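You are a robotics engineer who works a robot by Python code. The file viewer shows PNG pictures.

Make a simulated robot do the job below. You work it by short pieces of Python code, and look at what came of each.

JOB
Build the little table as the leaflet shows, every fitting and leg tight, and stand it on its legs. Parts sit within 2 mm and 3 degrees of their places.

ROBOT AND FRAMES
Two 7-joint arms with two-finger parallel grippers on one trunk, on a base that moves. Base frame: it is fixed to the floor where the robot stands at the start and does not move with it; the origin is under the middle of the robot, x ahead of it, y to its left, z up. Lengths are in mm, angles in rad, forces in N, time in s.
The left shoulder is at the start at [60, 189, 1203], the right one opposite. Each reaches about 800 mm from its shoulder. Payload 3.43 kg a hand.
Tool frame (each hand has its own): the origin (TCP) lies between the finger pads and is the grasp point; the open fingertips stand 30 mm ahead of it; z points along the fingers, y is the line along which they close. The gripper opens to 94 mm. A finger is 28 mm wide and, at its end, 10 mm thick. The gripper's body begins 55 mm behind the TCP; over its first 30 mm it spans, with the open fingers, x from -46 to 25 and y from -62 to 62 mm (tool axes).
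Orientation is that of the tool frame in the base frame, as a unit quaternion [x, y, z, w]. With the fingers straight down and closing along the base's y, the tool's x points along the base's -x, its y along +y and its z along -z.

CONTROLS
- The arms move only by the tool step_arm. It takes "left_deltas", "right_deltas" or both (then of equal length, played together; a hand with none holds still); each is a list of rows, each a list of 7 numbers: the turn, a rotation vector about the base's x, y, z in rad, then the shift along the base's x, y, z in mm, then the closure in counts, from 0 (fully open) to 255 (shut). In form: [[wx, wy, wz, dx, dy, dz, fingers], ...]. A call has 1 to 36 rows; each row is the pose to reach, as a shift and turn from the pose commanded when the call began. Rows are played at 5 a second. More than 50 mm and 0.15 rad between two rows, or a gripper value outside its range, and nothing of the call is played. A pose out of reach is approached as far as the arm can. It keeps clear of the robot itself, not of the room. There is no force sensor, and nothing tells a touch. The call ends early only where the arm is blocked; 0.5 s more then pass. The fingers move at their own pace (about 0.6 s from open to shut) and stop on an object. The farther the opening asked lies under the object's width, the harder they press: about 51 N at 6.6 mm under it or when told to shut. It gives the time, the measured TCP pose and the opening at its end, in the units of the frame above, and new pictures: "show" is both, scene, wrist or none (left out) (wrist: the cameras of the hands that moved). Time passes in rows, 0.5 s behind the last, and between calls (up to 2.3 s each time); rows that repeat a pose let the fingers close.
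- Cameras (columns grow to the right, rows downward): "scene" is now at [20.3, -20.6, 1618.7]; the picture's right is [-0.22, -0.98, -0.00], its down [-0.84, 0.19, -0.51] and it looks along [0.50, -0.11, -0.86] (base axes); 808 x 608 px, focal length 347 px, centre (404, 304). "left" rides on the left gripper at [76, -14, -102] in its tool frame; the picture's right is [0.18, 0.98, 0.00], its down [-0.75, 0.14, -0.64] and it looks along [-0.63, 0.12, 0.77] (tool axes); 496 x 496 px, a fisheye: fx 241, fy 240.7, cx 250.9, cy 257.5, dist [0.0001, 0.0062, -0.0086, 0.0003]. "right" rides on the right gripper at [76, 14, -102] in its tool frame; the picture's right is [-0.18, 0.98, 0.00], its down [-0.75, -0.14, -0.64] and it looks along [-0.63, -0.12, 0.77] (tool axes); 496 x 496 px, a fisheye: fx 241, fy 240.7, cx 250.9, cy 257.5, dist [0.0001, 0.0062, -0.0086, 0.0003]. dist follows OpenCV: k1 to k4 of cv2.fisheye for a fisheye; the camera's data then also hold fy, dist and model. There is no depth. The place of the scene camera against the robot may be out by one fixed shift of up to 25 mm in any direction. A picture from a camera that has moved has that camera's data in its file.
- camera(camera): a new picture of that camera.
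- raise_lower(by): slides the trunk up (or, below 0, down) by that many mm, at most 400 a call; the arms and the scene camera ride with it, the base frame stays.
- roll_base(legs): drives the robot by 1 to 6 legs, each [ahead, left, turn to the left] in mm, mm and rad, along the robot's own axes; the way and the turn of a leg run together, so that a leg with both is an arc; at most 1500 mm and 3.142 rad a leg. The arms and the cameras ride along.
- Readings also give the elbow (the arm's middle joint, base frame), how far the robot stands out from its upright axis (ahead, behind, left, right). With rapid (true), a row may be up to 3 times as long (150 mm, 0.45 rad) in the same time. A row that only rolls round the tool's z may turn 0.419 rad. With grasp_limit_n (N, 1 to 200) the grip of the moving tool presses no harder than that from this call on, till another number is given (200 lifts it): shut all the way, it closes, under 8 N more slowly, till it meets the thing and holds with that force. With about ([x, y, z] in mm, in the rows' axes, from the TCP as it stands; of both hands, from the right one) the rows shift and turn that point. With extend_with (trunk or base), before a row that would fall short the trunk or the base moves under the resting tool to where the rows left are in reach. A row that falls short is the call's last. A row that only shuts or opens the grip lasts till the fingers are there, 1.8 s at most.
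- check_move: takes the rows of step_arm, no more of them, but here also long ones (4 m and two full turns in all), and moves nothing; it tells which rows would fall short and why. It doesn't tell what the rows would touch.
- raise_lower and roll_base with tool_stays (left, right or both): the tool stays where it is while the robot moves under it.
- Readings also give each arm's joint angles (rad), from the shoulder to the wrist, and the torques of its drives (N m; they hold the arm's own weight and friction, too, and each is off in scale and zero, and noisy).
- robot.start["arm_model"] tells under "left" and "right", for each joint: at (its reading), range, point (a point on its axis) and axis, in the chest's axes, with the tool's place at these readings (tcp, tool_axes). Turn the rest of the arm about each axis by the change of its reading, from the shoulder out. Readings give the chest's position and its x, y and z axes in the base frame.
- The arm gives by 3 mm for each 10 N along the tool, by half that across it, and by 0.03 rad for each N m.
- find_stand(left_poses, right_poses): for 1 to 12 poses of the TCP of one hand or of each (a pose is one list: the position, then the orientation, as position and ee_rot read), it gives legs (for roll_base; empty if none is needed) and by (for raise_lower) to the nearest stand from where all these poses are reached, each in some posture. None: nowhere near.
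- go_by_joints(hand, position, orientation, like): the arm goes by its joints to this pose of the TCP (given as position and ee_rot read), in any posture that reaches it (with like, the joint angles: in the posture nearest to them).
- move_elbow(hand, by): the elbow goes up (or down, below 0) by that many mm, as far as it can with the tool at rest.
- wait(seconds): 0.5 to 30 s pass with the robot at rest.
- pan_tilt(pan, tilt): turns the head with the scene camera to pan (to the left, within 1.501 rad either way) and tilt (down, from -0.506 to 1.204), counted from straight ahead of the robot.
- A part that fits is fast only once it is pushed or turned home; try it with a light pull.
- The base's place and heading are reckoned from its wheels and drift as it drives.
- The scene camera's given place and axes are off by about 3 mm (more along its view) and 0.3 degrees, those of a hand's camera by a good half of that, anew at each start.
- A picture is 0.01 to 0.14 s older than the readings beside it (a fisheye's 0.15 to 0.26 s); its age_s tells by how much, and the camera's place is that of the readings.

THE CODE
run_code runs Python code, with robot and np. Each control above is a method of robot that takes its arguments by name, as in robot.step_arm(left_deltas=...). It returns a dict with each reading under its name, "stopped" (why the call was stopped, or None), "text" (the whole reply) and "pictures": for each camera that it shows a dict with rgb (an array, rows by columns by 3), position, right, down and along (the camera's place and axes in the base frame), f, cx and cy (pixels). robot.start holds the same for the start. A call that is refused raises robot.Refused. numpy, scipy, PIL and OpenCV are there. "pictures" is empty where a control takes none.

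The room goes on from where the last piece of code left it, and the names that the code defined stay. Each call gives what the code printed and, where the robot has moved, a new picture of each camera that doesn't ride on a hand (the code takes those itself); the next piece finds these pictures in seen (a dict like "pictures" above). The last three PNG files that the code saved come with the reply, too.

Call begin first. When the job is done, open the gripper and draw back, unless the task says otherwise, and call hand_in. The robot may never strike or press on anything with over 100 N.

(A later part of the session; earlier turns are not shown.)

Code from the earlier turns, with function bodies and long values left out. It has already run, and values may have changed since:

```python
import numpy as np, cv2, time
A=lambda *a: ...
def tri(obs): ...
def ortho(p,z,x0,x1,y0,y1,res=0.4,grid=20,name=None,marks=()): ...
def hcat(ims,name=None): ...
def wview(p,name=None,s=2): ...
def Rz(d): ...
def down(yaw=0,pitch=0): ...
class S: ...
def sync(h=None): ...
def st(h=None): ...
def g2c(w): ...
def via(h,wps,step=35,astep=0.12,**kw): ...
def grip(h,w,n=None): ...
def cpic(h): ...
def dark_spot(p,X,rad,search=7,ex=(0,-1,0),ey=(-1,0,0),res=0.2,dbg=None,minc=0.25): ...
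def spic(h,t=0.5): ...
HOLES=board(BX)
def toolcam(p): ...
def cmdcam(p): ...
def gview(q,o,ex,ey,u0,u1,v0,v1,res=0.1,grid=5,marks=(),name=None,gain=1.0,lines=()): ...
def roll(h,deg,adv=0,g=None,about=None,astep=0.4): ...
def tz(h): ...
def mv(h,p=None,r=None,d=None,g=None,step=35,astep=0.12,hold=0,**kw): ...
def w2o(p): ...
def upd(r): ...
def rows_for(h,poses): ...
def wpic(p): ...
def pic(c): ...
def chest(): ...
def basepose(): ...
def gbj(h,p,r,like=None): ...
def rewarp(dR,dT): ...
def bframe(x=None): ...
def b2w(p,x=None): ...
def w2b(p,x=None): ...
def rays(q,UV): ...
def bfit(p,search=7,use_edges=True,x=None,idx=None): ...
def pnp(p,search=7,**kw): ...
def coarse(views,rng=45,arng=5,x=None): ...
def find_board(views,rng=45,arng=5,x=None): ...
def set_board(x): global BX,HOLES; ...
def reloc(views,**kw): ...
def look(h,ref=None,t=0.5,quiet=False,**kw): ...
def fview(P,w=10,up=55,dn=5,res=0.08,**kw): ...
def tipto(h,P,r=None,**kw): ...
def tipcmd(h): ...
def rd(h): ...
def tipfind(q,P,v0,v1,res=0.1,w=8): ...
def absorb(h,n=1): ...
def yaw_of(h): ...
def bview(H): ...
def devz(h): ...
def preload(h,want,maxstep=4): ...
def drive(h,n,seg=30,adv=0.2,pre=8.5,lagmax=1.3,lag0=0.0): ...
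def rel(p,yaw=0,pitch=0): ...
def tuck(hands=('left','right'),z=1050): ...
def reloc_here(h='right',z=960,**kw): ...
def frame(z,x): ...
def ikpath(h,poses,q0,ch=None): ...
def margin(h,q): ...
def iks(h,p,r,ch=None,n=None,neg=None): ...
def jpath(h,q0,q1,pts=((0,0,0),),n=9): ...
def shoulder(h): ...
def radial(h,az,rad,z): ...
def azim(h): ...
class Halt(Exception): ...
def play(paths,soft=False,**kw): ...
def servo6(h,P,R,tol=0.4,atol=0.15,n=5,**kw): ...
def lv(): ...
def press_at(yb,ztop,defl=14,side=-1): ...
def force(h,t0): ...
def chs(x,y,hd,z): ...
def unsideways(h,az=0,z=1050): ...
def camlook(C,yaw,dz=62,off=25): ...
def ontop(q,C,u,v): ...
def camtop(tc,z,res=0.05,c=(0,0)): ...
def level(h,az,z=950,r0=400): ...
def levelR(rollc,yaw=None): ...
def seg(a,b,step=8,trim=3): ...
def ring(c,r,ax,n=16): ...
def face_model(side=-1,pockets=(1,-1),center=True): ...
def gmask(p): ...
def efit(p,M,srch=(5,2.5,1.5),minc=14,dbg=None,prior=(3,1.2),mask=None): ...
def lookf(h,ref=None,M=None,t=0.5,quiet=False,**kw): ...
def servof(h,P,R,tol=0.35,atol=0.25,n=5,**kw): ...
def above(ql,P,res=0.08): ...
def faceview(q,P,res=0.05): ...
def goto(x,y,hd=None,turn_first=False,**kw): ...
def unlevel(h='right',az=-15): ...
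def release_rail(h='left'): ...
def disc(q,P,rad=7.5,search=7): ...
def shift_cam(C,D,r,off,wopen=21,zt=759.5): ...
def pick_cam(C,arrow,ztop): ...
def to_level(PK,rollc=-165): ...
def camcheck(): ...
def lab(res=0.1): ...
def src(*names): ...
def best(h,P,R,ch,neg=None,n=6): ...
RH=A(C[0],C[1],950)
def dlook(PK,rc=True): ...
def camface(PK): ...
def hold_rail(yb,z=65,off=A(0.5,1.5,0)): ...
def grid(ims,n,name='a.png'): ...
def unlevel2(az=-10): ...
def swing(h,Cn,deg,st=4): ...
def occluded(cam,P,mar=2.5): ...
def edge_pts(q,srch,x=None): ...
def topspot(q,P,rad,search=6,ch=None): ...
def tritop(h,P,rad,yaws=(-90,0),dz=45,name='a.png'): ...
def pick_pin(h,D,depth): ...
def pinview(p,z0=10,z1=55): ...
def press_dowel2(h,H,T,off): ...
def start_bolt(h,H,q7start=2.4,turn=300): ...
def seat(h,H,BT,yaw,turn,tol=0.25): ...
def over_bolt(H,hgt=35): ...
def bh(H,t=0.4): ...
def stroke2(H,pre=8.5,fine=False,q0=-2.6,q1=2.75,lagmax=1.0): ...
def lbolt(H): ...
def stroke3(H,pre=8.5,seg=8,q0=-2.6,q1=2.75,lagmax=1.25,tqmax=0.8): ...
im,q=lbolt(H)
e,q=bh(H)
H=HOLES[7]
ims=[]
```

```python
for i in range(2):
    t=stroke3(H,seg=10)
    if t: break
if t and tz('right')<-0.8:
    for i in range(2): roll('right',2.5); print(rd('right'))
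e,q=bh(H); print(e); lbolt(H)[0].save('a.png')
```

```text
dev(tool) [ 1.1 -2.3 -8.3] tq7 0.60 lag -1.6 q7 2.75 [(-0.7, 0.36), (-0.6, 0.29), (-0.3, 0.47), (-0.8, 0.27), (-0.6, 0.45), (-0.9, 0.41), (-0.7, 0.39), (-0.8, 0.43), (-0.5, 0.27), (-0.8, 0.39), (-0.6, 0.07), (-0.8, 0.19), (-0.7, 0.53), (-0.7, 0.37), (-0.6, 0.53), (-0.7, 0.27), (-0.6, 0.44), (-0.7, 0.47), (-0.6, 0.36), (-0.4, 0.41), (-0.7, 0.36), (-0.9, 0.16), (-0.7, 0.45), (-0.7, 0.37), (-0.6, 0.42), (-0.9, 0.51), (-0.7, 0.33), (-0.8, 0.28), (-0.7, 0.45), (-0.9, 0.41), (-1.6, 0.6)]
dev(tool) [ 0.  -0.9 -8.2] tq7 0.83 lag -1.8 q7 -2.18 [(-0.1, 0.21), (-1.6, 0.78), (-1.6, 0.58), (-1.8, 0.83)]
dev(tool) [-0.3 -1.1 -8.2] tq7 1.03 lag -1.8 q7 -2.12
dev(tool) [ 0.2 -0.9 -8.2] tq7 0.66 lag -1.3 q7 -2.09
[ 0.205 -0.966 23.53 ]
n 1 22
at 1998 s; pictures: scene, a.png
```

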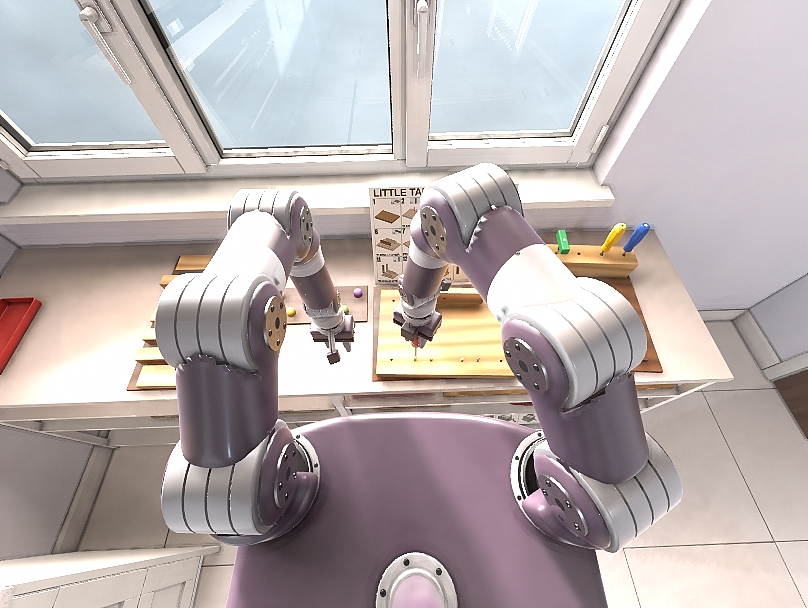

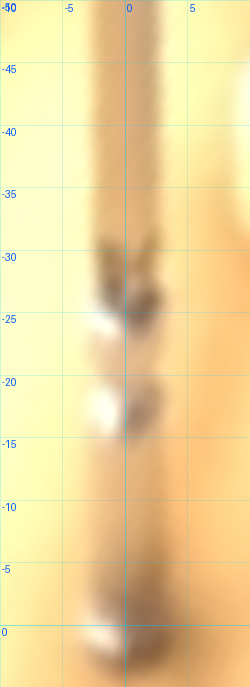

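```python
roll('right',-8); mv('right',d=[0,0,12],step=4); mv('right',d=[0,0,50],step=15); roll('right',yaw_of('right'),astep=0.35)
import linecache
ks=sorted([k for k in linecache.cache if k.startswith('code')],key=lambda k:int(k[4:])); print(ks[:3],ks[-3:],len(ks))
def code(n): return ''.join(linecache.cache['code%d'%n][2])
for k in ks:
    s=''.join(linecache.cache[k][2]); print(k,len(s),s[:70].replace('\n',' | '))
```

```text
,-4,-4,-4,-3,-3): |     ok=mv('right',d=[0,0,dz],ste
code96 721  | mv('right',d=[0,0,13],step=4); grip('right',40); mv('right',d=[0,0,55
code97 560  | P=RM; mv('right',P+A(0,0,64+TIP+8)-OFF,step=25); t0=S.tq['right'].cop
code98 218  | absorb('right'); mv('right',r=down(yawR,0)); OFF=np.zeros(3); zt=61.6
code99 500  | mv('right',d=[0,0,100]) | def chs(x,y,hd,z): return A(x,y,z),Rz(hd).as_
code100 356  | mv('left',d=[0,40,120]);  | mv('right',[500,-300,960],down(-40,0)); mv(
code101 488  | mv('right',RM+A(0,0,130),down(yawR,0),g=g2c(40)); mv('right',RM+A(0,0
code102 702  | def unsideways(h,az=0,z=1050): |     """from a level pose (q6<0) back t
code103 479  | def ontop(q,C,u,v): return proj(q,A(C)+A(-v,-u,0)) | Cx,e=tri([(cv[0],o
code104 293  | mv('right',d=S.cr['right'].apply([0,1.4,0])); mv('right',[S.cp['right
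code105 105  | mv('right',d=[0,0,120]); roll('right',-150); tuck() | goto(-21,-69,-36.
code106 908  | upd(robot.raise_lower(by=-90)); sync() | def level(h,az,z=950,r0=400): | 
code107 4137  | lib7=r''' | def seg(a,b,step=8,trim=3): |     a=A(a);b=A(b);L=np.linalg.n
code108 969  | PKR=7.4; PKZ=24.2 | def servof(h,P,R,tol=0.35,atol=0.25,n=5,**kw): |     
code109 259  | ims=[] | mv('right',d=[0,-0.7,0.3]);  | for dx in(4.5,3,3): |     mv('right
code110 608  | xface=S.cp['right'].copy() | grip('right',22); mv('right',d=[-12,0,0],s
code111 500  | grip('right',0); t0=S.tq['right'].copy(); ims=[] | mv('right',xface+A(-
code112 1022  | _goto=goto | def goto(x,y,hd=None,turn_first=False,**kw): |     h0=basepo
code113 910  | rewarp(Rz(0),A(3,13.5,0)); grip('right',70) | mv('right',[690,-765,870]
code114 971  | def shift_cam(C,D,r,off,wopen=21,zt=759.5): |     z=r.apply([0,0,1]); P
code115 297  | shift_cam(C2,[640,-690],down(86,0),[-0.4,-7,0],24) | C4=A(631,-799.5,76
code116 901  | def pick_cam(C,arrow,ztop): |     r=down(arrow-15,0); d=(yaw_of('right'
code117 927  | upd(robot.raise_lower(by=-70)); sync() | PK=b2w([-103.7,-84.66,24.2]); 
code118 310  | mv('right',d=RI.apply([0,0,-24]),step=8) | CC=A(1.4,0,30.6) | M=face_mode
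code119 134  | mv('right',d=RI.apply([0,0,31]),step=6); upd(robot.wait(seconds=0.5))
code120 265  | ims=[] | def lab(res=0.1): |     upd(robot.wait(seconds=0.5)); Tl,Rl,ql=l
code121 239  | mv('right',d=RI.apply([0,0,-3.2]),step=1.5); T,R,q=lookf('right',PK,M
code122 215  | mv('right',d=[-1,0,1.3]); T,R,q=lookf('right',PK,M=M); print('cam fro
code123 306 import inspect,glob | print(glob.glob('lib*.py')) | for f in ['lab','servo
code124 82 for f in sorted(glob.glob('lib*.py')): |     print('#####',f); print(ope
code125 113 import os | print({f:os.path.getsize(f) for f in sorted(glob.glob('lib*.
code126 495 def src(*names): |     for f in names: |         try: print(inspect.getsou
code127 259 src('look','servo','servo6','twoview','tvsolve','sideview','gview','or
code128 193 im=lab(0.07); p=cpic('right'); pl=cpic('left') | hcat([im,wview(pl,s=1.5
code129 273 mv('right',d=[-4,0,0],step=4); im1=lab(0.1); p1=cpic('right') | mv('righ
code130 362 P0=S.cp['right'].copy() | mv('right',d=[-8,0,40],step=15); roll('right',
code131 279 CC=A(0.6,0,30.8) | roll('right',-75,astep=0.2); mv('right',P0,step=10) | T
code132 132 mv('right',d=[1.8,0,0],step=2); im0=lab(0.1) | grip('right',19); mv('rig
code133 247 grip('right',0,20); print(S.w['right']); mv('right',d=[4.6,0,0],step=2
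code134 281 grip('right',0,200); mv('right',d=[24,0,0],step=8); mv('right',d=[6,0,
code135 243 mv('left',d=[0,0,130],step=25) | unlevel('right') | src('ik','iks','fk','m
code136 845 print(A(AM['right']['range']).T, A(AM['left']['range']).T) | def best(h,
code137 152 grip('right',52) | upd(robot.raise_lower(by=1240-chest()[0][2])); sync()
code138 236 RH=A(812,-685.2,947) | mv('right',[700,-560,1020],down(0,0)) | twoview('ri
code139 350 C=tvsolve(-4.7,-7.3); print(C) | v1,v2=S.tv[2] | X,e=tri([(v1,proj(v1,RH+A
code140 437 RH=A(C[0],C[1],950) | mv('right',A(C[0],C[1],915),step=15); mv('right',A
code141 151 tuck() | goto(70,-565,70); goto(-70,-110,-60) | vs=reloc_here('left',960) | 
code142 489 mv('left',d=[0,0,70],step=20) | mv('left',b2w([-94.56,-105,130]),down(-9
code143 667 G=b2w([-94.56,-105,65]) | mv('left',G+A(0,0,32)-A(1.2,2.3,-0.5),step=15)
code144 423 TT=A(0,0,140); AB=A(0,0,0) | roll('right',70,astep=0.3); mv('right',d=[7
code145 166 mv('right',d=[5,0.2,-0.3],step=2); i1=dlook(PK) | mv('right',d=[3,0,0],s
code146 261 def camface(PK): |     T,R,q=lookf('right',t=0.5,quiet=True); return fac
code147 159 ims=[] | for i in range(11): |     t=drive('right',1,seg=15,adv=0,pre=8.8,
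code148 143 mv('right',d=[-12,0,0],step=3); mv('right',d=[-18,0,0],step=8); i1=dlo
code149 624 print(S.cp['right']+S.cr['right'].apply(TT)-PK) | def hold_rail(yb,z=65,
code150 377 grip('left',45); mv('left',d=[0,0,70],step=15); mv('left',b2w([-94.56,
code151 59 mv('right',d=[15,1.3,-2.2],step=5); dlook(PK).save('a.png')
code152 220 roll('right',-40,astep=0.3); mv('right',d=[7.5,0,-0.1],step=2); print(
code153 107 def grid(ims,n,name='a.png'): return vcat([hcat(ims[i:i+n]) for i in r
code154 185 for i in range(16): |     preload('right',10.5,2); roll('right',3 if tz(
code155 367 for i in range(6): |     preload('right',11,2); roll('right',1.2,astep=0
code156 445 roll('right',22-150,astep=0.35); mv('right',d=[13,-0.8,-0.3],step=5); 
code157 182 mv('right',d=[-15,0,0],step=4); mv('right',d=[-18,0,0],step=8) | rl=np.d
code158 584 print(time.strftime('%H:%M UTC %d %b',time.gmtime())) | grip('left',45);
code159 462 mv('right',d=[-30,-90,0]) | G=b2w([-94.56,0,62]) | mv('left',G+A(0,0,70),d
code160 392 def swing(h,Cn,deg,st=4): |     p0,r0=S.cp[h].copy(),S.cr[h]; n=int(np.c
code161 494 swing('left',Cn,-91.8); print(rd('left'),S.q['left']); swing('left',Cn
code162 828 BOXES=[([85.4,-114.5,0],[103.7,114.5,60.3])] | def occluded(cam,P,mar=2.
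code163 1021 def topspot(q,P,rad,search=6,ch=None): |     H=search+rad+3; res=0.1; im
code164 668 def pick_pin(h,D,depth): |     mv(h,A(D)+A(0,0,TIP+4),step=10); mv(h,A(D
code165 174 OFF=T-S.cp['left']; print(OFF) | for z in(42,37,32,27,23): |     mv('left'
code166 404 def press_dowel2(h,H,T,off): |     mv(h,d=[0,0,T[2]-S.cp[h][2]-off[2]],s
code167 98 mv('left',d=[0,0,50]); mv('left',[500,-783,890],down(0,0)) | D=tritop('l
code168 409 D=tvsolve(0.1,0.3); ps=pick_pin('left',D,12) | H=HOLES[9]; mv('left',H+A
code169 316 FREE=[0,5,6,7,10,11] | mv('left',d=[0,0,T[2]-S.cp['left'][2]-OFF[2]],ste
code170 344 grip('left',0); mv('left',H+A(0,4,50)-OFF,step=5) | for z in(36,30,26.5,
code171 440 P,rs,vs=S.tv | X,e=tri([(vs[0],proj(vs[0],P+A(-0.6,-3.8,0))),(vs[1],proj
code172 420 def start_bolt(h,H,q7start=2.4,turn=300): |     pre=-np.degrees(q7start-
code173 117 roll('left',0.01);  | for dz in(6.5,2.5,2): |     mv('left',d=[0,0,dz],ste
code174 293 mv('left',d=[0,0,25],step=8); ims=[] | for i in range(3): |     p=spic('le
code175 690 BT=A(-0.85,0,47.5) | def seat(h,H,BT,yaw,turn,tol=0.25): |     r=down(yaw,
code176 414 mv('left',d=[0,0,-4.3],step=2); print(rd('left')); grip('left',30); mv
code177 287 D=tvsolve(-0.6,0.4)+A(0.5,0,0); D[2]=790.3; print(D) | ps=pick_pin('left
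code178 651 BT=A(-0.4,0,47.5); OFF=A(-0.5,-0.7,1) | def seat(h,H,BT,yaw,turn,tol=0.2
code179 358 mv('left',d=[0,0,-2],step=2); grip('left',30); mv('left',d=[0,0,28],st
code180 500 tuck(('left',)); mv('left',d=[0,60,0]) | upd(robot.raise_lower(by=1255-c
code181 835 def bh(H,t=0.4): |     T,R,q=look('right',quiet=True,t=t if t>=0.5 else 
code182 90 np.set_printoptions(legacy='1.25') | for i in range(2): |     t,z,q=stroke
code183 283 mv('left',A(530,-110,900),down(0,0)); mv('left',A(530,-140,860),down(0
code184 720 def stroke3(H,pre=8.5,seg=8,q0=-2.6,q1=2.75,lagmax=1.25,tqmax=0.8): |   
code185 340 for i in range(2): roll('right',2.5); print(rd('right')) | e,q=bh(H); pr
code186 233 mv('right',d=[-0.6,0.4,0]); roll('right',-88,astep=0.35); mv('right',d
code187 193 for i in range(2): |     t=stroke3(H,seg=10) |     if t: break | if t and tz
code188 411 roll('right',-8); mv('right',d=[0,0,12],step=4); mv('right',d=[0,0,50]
at 2004 s; pictures: scene
```

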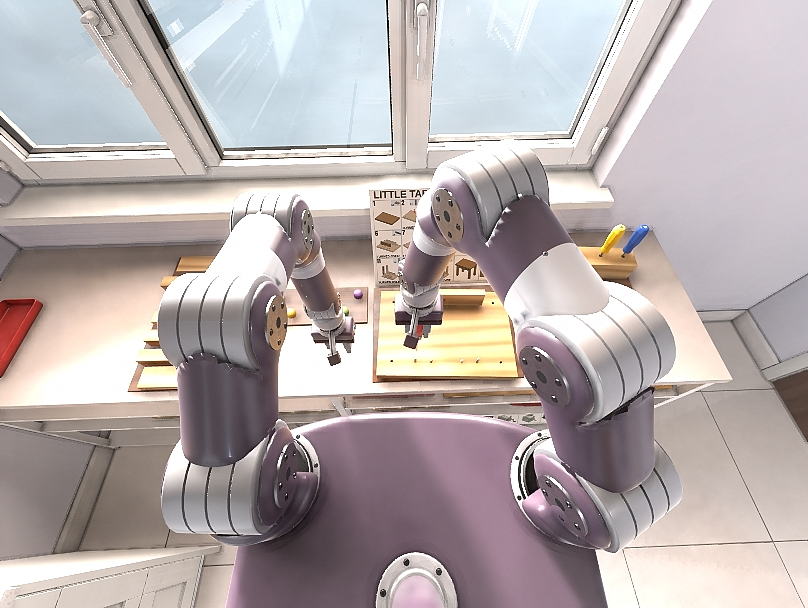

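```python
tuck(); upd(robot.raise_lower(by=1245-chest()[0][2])); sync(); tuck()
goto(70,-565,0); goto(70,-565,70); goto(124,-565,70)
vs=reloc_here('right',1030)
def rack_look(RH0):
    mv('right',[700,-580,1040],down(0,0)); ob=[]; vs=[]
    for yaw in(-90,0):
        tipto('right',A(RH0[0],RH0[1],823+45),down(yaw,0),astep=0.3); vs.append(cmdcam(spic('right')))
    hcat([gview(q,[RH0[0],RH0[1],823],[0,-1,0],[-1,0,0],-20,20,-20,20,0.08) for q in vs],'a.png'); return vs
vs=rack_look(RH)
```

```text
base [  66.648 -564.163   -0.022] chest [-6.3, -560.9, 1242.9]
base [  69.317 -567.918    1.32 ] chest [-3.7, -561.1, 1243.7]
base [ 123.651 -563.574    1.217] chest [49.4, -564.6, 1242.6]
coarse [ 1.61  6.   -8.   -1.75]
[[-1.26  0.09  2.97 -0.08  4.   61.  ]
 [-1.54 -0.02  2.28 -0.    4.   54.  ]]
drift [ 4.6  -7.97  2.62 -1.79] base [ 128.861 -569.797    1.251]
at 2034 s; pictures: scene, a.png
```

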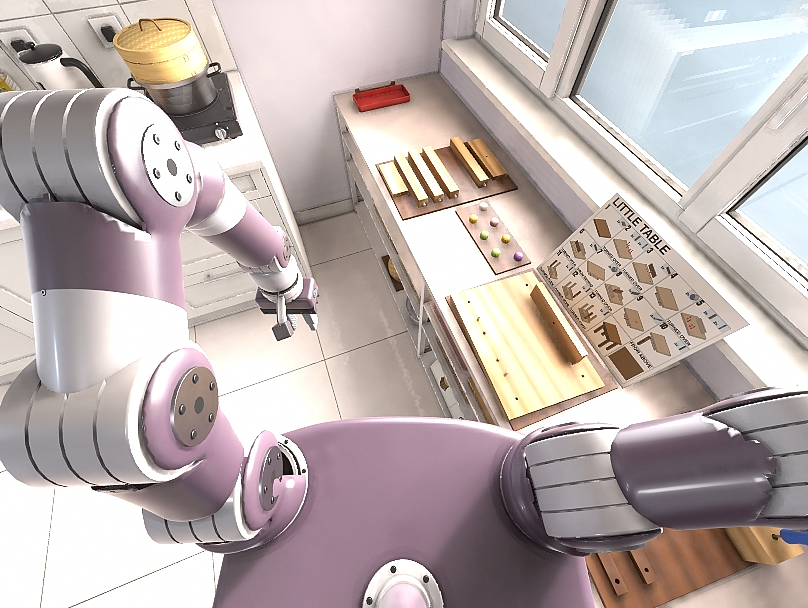

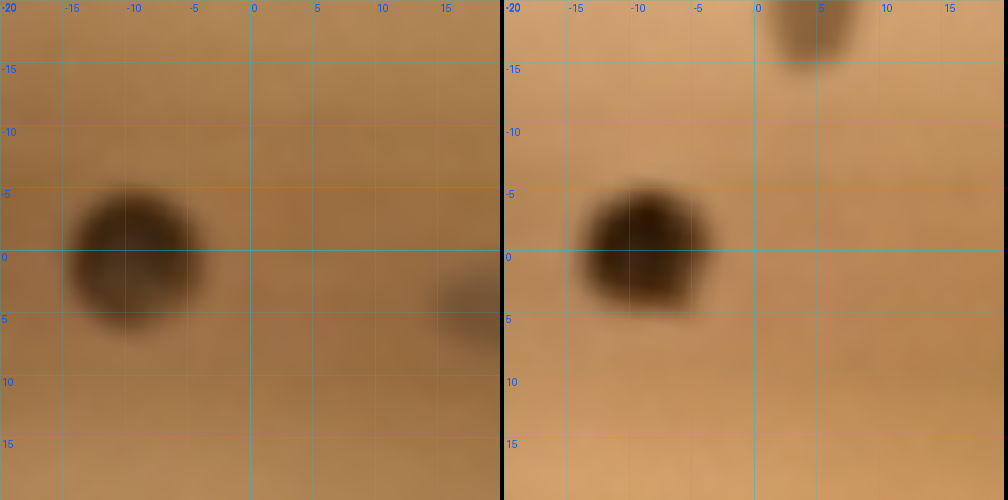

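```python
def put_driver(RH,yaw=-4):
    mv('right',r=down(yaw,0),astep=0.3); tipto('right',RH+A(0,0,20),step=12); tipto('right',RH+A(0,0,6),step=8); d0=devz('right'); tipto('right',RH+A(0,0,-10),step=4); print(rd('right'))
    if devz('right')-d0<3:
        tipto('right',RH+A(0,0,-52),step=8); print(rd('right'))
        for k in range(7):
            mv('right',d=[0,0,-3],step=3); print(rd('right'),S.cp['right'][2])
            if devz('right')-d0>2: break
        grip('right',52); mv('right',d=[0,0,115],step=20); p=spic('right'); wview(p,'a.png',1.3)
RH=A(817.8,-670.1,823); put_driver(RH,22)
```

```text
dev(tool) [-0.6 -2.   0.5] tq7 0.05 lag 0.1 q7 -0.57
dev(tool) [-0.5 -0.9  1.5] tq7 0.10 lag 0.1 q7 -0.57
dev(tool) [-0.3 -1.8  0.4] tq7 0.05 lag 0.1 q7 -0.57 901.0
dev(tool) [-2.  -1.1  0.3] tq7 0.09 lag 0.1 q7 -0.57 898.0
dev(tool) [-1.2 -1.9 -0.2] tq7 0.00 lag 0.1 q7 -0.57 895.0
dev(tool) [-1.8 -0.6  0.9] tq7 0.10 lag 0.1 q7 -0.57 892.0
dev(tool) [-1.6 -0.8 -1.6] tq7 0.04 lag 0.1 q7 -0.58 889.0
dev(tool) [-0.9 -0.9 -3.5] tq7 0.03 lag 0.1 q7 -0.58 886.0
at 2046 s; pictures: scene, a.png
```

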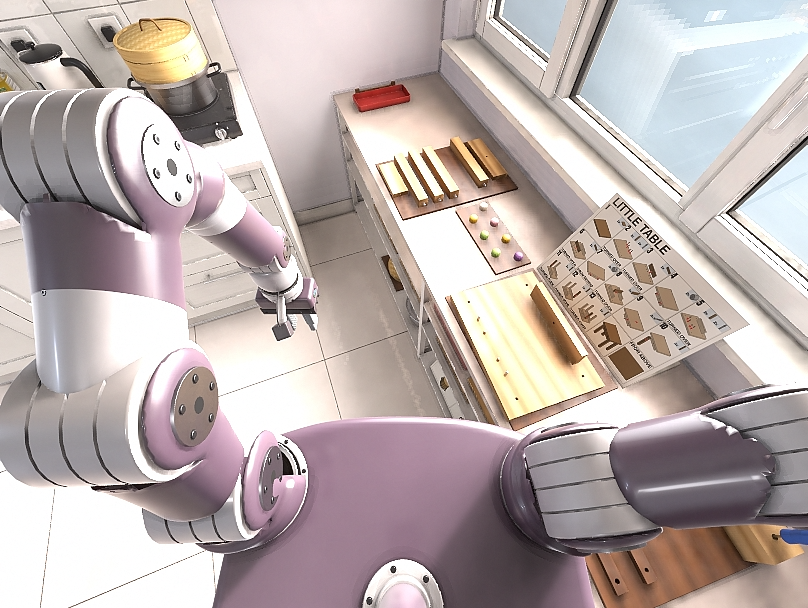

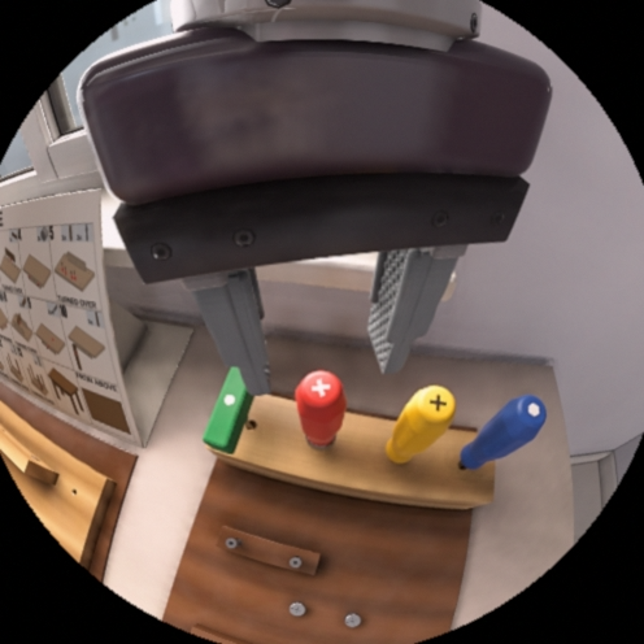

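```python
via('right',[([700,-600,1030],down(20,0)),([560,-400,1040],down(50,0))]); tuck()
goto(70,-565); goto(70,-200,0,turn_first=True); goto(70,150,-80)
vs=reloc_here('left',980)
tuck(('left',)); goto(150,330,-80); upd(robot.raise_lower(by=1170-chest()[0][2])); sync()
mv('left',radial('left',-30,380,980),down(-30,0)); mv('left',[700,400,960],down(0,0)); mv('left',[830,430,880],down(0,0)); A1=spic('left'); print(S.q['left'])
hcat([wview(A1,s=1.5),ortho(cmdcam(A1),770,760,920,320,620,0.4,20)],'a.png')
```

```text
base [  67.879 -561.506    1.246] chest [-6.7, -553.3, 1248.7]
base [  85.987 -207.892   -0.092] chest [55.6, -204.2, 1249.2]
base [ 73.133 142.767  -1.51 ] chest [102.8, 146.5, 1248.7]
coarse [ 1.67 16.   -7.   -0.5 ]
[[ 0.35 -0.25 -1.53  0.31  4.   59.  ]
 [-1.6  -0.16  0.84  0.46  1.   38.  ]]
drift [15.37 -7.21 -0.35 -0.11] base [ 57.077 148.979  -1.455]
base [149.044 330.777  -1.391] chest [231.4, 302.2, 1250.3]
[ 1.648  1.005  0.297  1.108 -0.002  0.731 -0.25 ]
at 2086 s; pictures: scene, a.png
```

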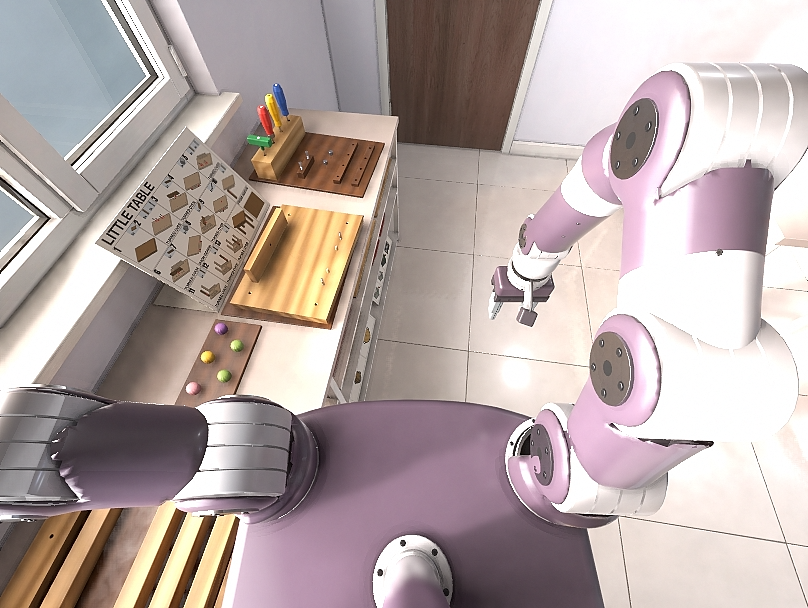

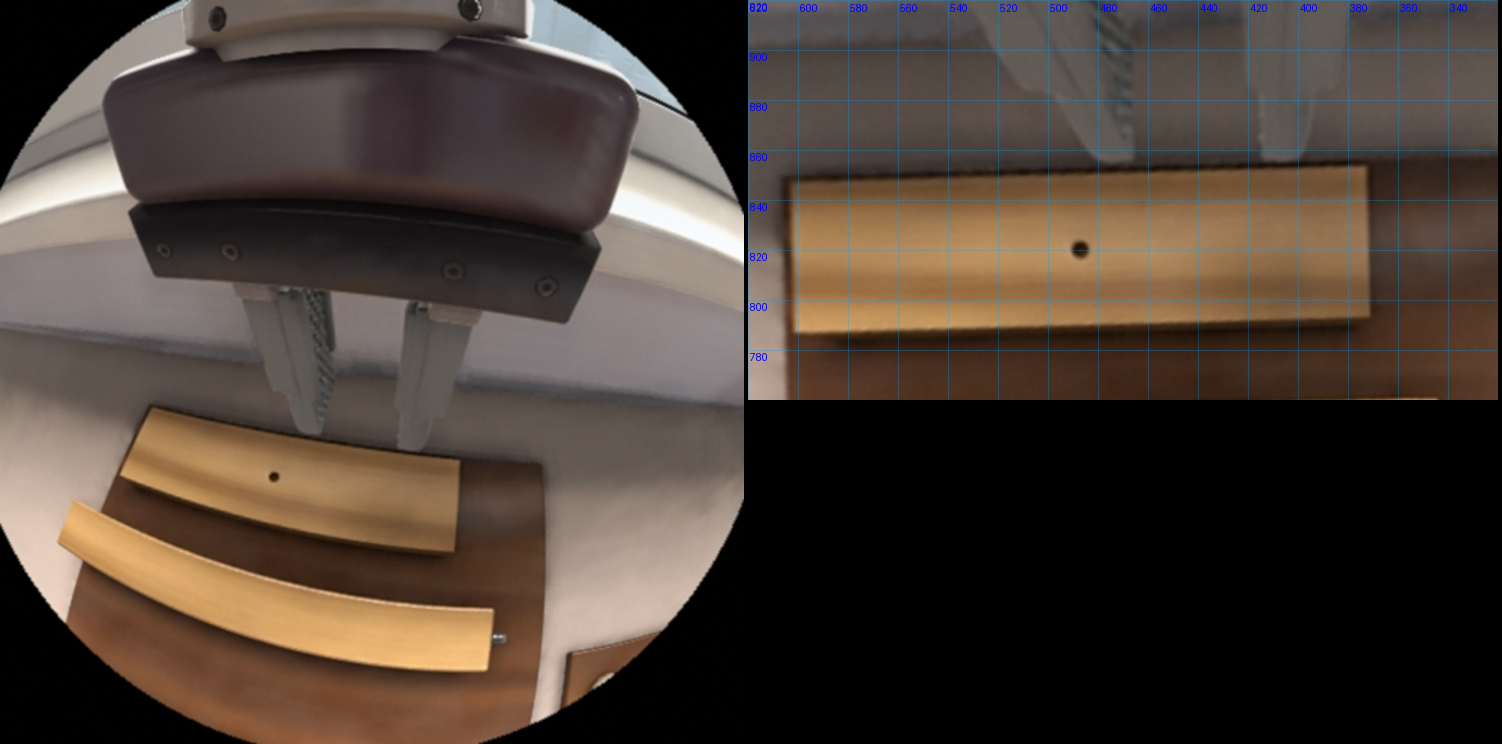

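```python
mv('left',[821.4,437,850],down(-88.6,0),g=g2c(68),astep=0.14); mv('left',[821.4,437,825],step=12); p=spic('left'); st('left'); q=cmdcam(p)
o=dark_spot(q,[820.2,487,770],3.5); print(o)
print(tri([(cmdcam(A1),dark_spot(cmdcam(A1),[820.2,487,770],3.5)[1]),(q,o[1])]))
ex=Rz(1.4).apply([0,-1,0]); ey=Rz(1.4).apply([-1,0,0])
gview(q,[821.4,437,770],ex,ey,-170,70,-50,50,0.2,10).save('a.png')
```

```text
left pos [822.381 437.409 824.368] err [ 0.981  0.409 -0.632] rerr(deg) [ 0.2  0.  -0.1] w 67.4 q [ 1.66  1.12  0.32  1.05 -0.    0.65 -1.81] tq [ -0.1 -12.1  -6.7  -4.3  -0.1   0.    0. ] t 2090.3
(array([820.141, 487.215, 770.   ]), array([266.573, 133.853]), 3.4968201698272585)
(array([820.201, 487.221, 770.262]), [0.09, 0.09])
at 2090 s; pictures: scene, a.png
```

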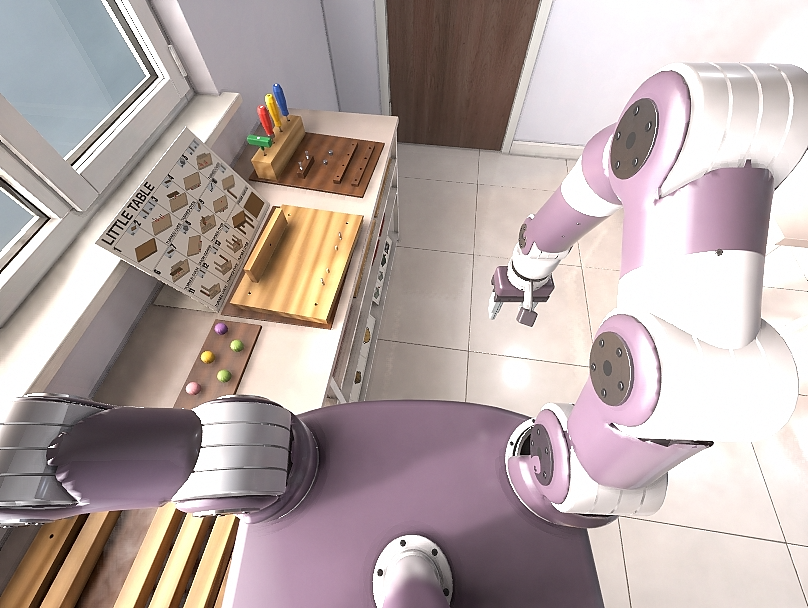

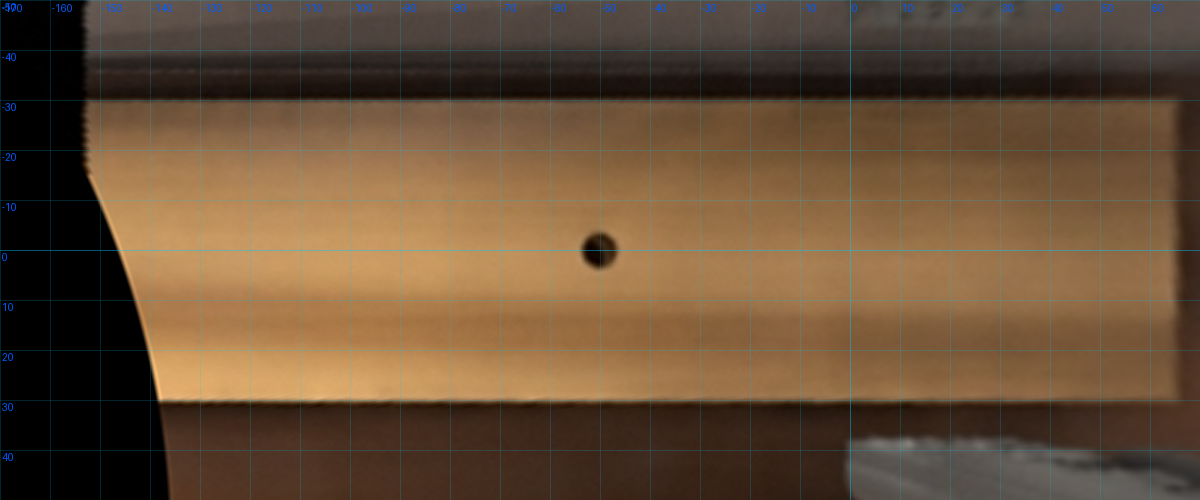

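```python
mv('left',[821.4,437,805],step=12); mv('left',[821.4,437,783.5],step=6); print(rd('left'))
print(grip('left',0,200)); mv('left',d=[0,0,45],step=10); mv('left',d=[-80,-30,110]); p=spic('left'); print(S.w['left'])
tc=toolcam(p); o=dark_spot(tc,[50,0,13],3.5,ex=(1,0,0),ey=(0,1,0)); print(o)
gview(tc,[0,0,13],[0,-1,0],[1,0,0],-50,50,-75,130,0.25,10).save('a.png')
```

```text
dev(tool) [1.4 0.9 1.7] tq7 0.01 lag 0.1 q7 -1.81
59.4
59.4
(array([50.712,  0.213, 13.   ]), array([272.674, 148.591]), 3.4303671872593102)
at 2096 s; pictures: scene, a.png
```

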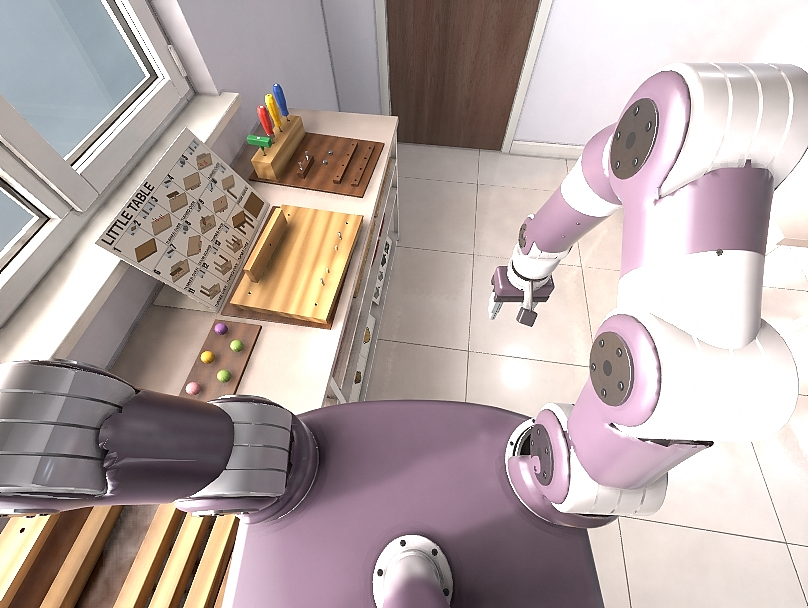

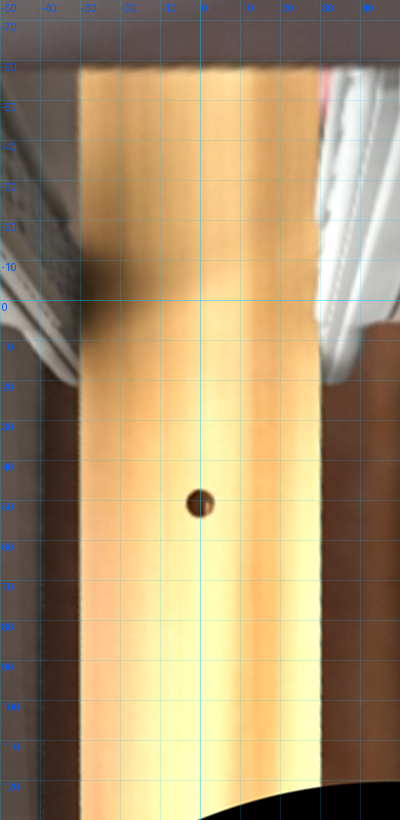

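```python
mv('left',d=[-60,0,100]); upd(robot.raise_lower(by=1235-chest()[0][2])); sync()
mv('left',radial('left',-30,380,1080),down(-110,0)); p,r=rel([430,230,1080],-90); mv('left',p,r)
goto(70,150); goto(90,-220,0)
vs=reloc_here('right',980); st()
mv('right',[520,-520,1080],down(0,0))
```

```text
base [ 65.243 150.691  -1.403] chest [114.4, 146.8, 1235.4]
base [  92.96  -218.547    0.105] chest [56.4, -219.2, 1234.4]
coarse [  1.68 -10.    -8.    -1.5 ]
[[-0.8  -0.13 -0.85 -0.21  4.   55.  ]
 [ 0.46  0.3   0.14 -0.29  4.   57.  ]]
drift [-10.17  -7.91  -0.35  -1.75] base [ 102.069 -225.166    0.081]
left pos [ 511.818   40.575 1078.723] err [-0.469 -0.201 -1.   ] rerr(deg) [0. 0. 0.] w 59.4 q [ 0.12  0.3   0.44  1.76  0.    0.64 -1.69] tq [-0.2 -7.7 -6.5 -4.7 -0.2  0.1  0.1] t 2117.3
right pos [ 537.855 -222.691  980.223] err [ 1.261 -0.024 -0.132] rerr(deg) [0.1 0.1 0.1] w 51.9 q [-0.41  0.58  0.47  1.66 -0.1   0.35  0.56] tq [  0.7 -14.3  -7.1  -3.2  -0.3  -0.2   0.1] t 2117.3
at 2120 s; pictures: scene
```

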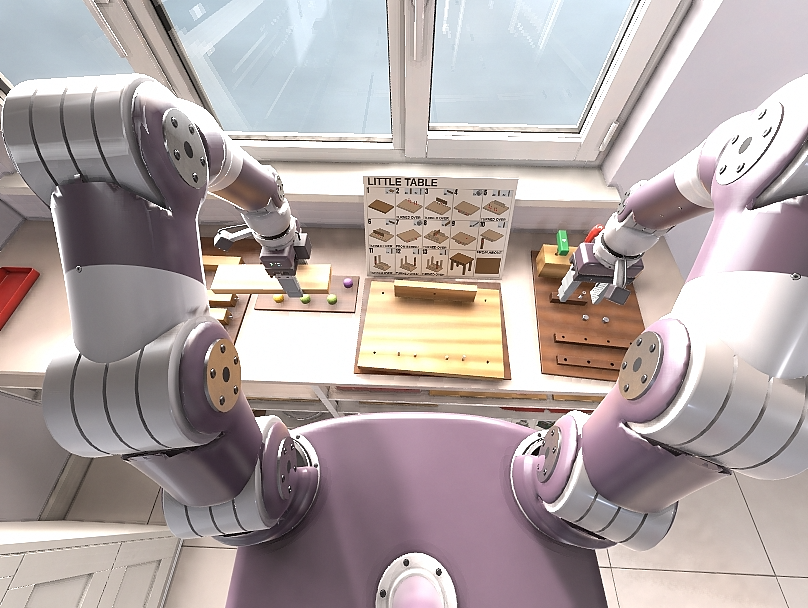

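```python
az=azim('left'); print(az)
mv('left',r=down(az,0))
for pit,rad in((30,450),(60,510),(85,540)):
    mv('left',radial('left',az,rad,1085),down(az,pit),astep=0.1); print(S.q['left'])
HO=A(590,-170,985); RHO=frame([0,-1,0],[-1,0,0])
if abs(S.q['left'][4])<0.5:
    via('left',[([690,-20,1060],frame([1,0,0],[0,-1,0])),(HO,RHO)],step=25,astep=0.1); st('left')
pl=spic('left'); tc=toolcam(pl); print(dark_spot(tc,[50,0,13],3.5,ex=(1,0,0),ey=(0,1,0)))
mv('right',[540,-420,1080],down(90,25)); p=spic('right')
hcat([wview(p,s=1.6),gview(tc,[0,0,13],[0,-1,0],[1,0,0],-50,50,-75,130,0.25,10)],'a.png')
```

```text
11.13007899021744
[ 0.115  0.239  0.562  1.785 -0.009  0.031  0.005]
[ 0.113  0.068  1.145  1.426  0.01  -0.543 -0.009]
[ 0.112  0.288  1.29   1.196  0.007 -1.112 -0.003]
left pos [ 589.888 -171.204  985.023] err [-0.112 -1.204  0.023] rerr(deg) [ 0.1  0.2 -0.2] w 59.4 q [ 0.07  1.13  0.85  0.61 -1.7  -1.65  2.12] tq [ -0.1 -11.4  -5.6  -3.7   0.8  -1.2   0.2] t 2135.6
(array([50.13,  0.37, 13.  ]), array([272.727, 149.764]), 3.01543791876016)
at 2140 s; pictures: scene, a.png
```

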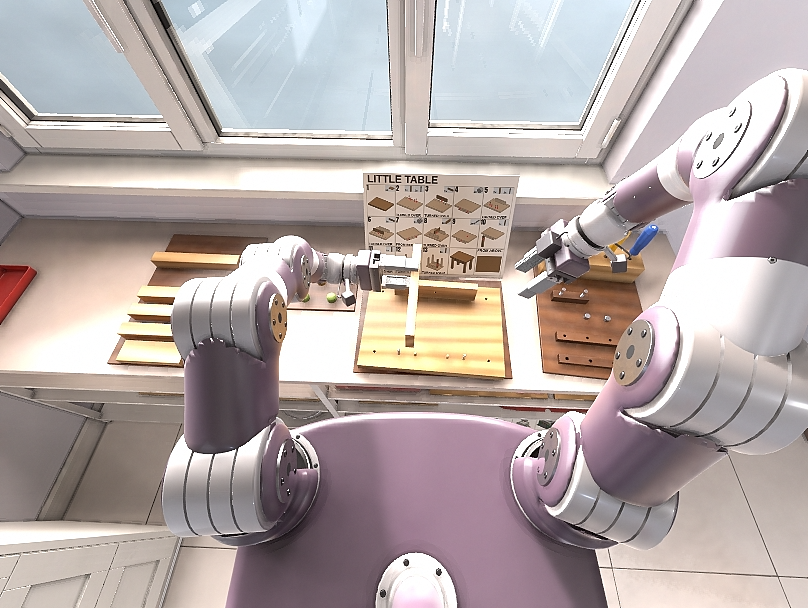

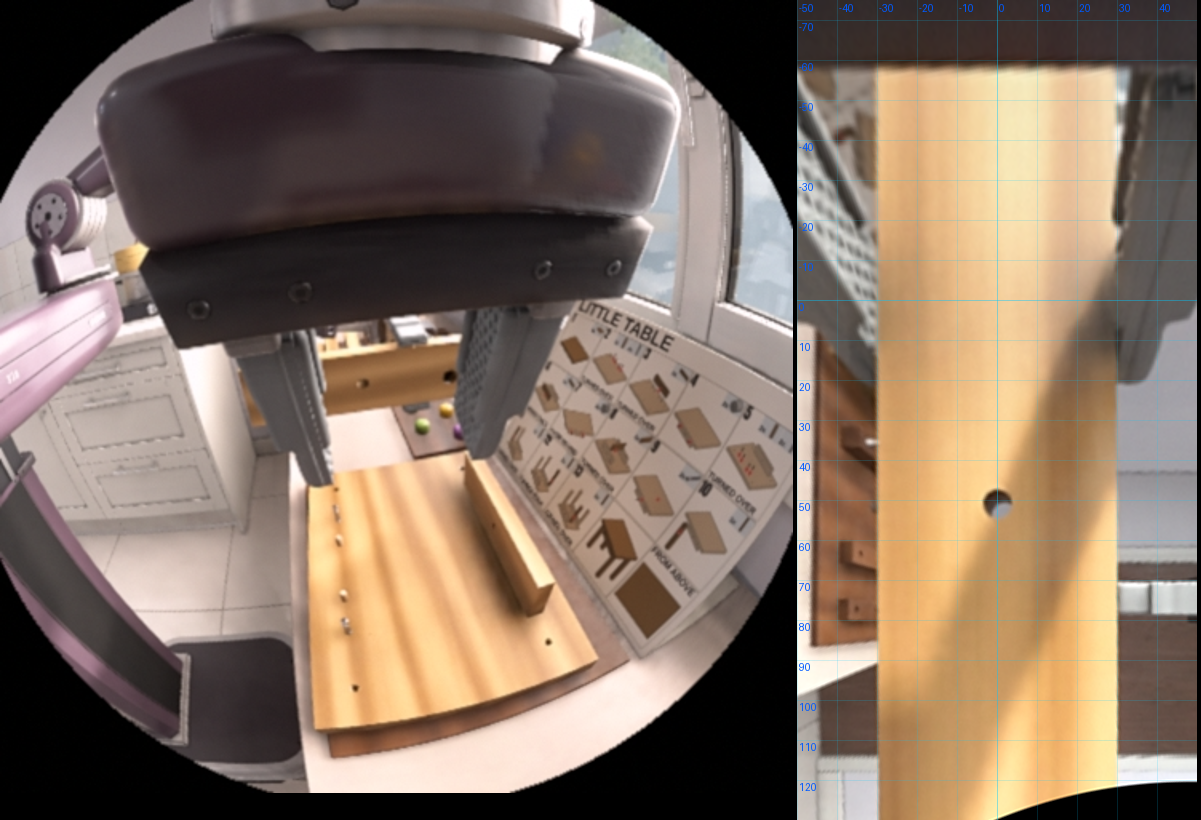

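```python
RC_=S.cp['left']+S.cr['left'].apply([50.5,0,22.2]); print(RC_)
mv('right',RC_+A(0,-200,140),down(0,0),g=g2c(50),astep=0.14); mv('right',RC_+A(0,0,140)); mv('right',RC_+A(0,0,80),step=20); pr=spic('right'); st('right')
gview(cmdcam(pr),RC_+A(0,0,30),[1,0,0],[0,-1,0],-130,130,-30,30,0.15,10).save('a.png')
```

```text
[ 539.5 -192.2  985. ]
right pos [ 538.183 -191.151 1065.623] err [-1.317  1.049  0.623] rerr(deg) [-0.1 -0.1  0.3] w 49.5 q [-0.46  0.56  0.19  1.68 -0.    0.71  0.54] tq [  0.7 -15.   -7.1  -4.   -0.3  -0.2   0.1] t 2146.8
at 2147 s; pictures: scene, a.png
```

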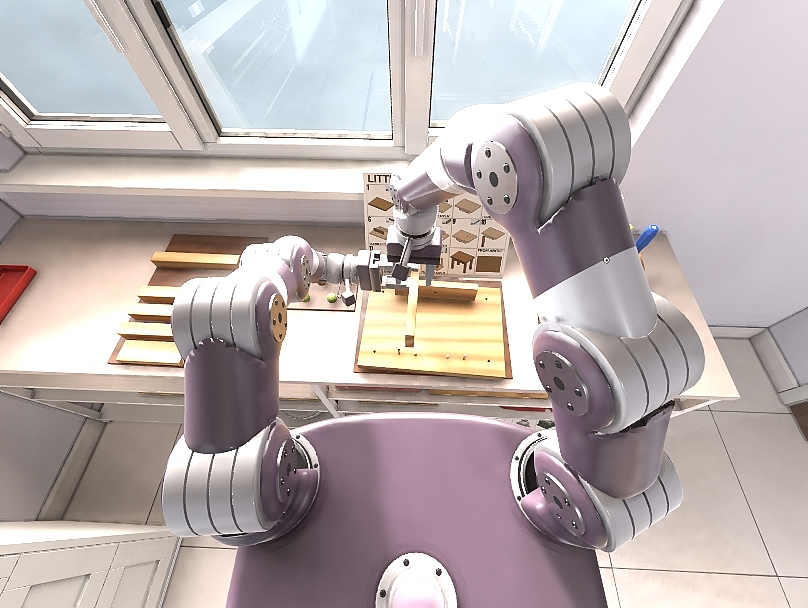

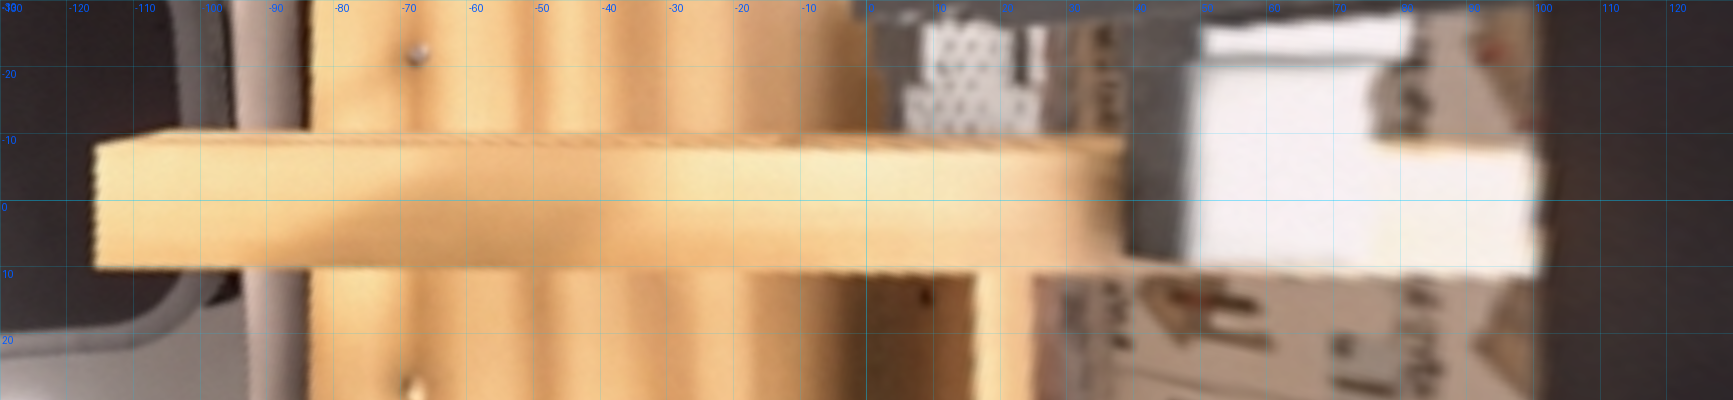

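```python
G=RC_+A(-1.1,-1.45,0)
mv('right',G+A(0,0,70),down(-0.3,0),g=g2c(32)); mv('right',G+A(0,0,20),step=10); print(rd('right'))
print(grip('right',0,200)); print(rd('right'),rd('left'))
grip('left',90); mv('left',d=[0,70,0],step=15); mv('left',d=[0,60,0]); pr=spic('right'); pl=cpic('left'); st()
hcat([gview(toolcam(pr),[0,0,-10],[0,-1,0],[1,0,0],-40,40,-60,130,0.25,10),wview(pl,s=1.6)],'a.png')
```

```text
dev(tool) [ 1.1 -0.2  0.2] tq7 0.07 lag 0.0 q7 0.55
21.9
dev(tool) [1.2 0.1 0.1] tq7 0.09 lag 0.0 q7 0.55 dev(tool) [ 1.2  0.5 -0.3] tq7 0.19 lag -0.1 q7 2.11
left pos [591.351 -40.414 985.523] err [ 1.351 -0.414  0.523] rerr(deg) [-0.   0.2 -0.2] w 90.3 q [ 0.34  1.32  0.67  0.46 -1.9  -1.83  2.22] tq [ -0.2 -11.4  -5.6  -4.1   0.6  -0.9   0.1] t 2153.7
right pos [ 538.646 -192.383 1004.823] err [ 0.246  1.267 -0.177] rerr(deg) [-0.2 -0.  -0. ] w 21.9 q [-0.46  0.68  0.24  1.66 -0.    0.56  0.55] tq [  0.7 -15.8  -7.3  -3.6  -0.3  -0.1   0.1] t 2153.7
at 2154 s; pictures: scene, a.png
```

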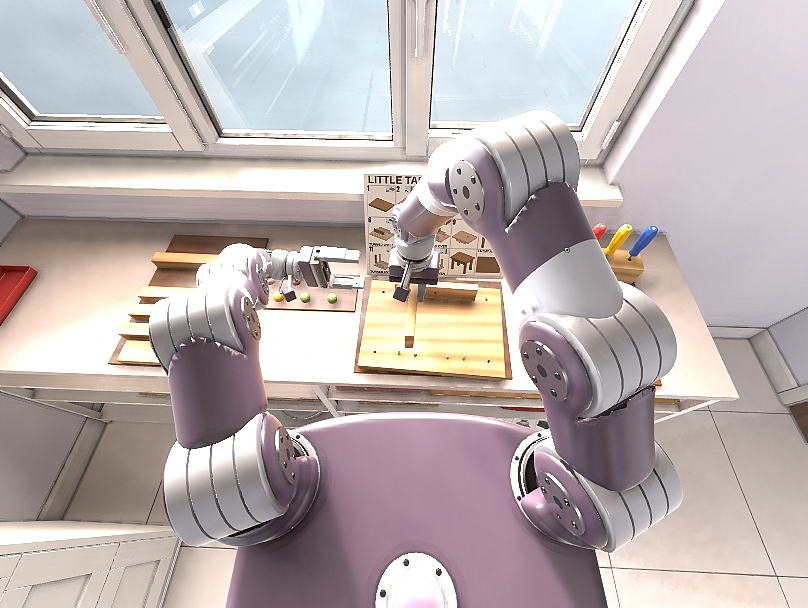

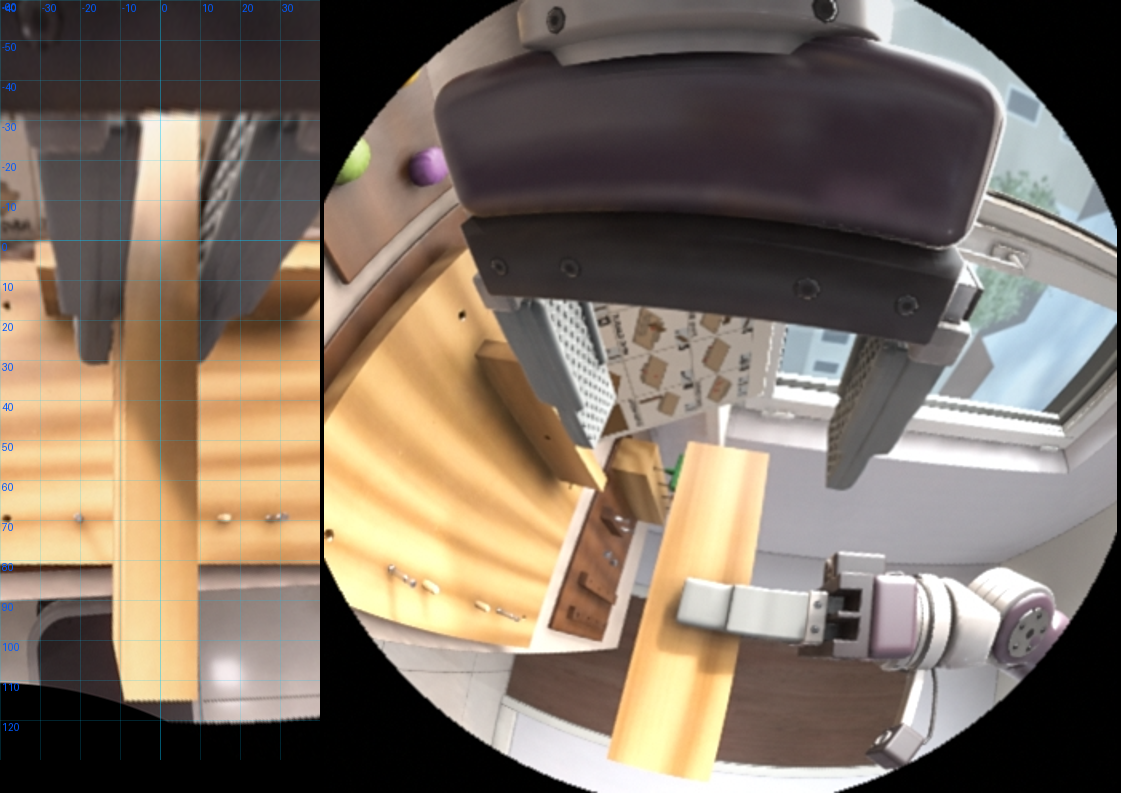

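```python
ql=cmdcam(pl); Pc=S.cp['right']+A(0,9.15,0)
gview(ql,Pc,[-1,0,0],[0,0,-1],-125,125,-30,60,0.14,10).save('a.png')
gview(ql,S.cp['right']+A(0,21,0),[-1,0,0],[0,0,-1],-40,40,-50,40,0.14,10).save('b.png')
```

```text
at 2154 s; pictures: a.png, b.png
```

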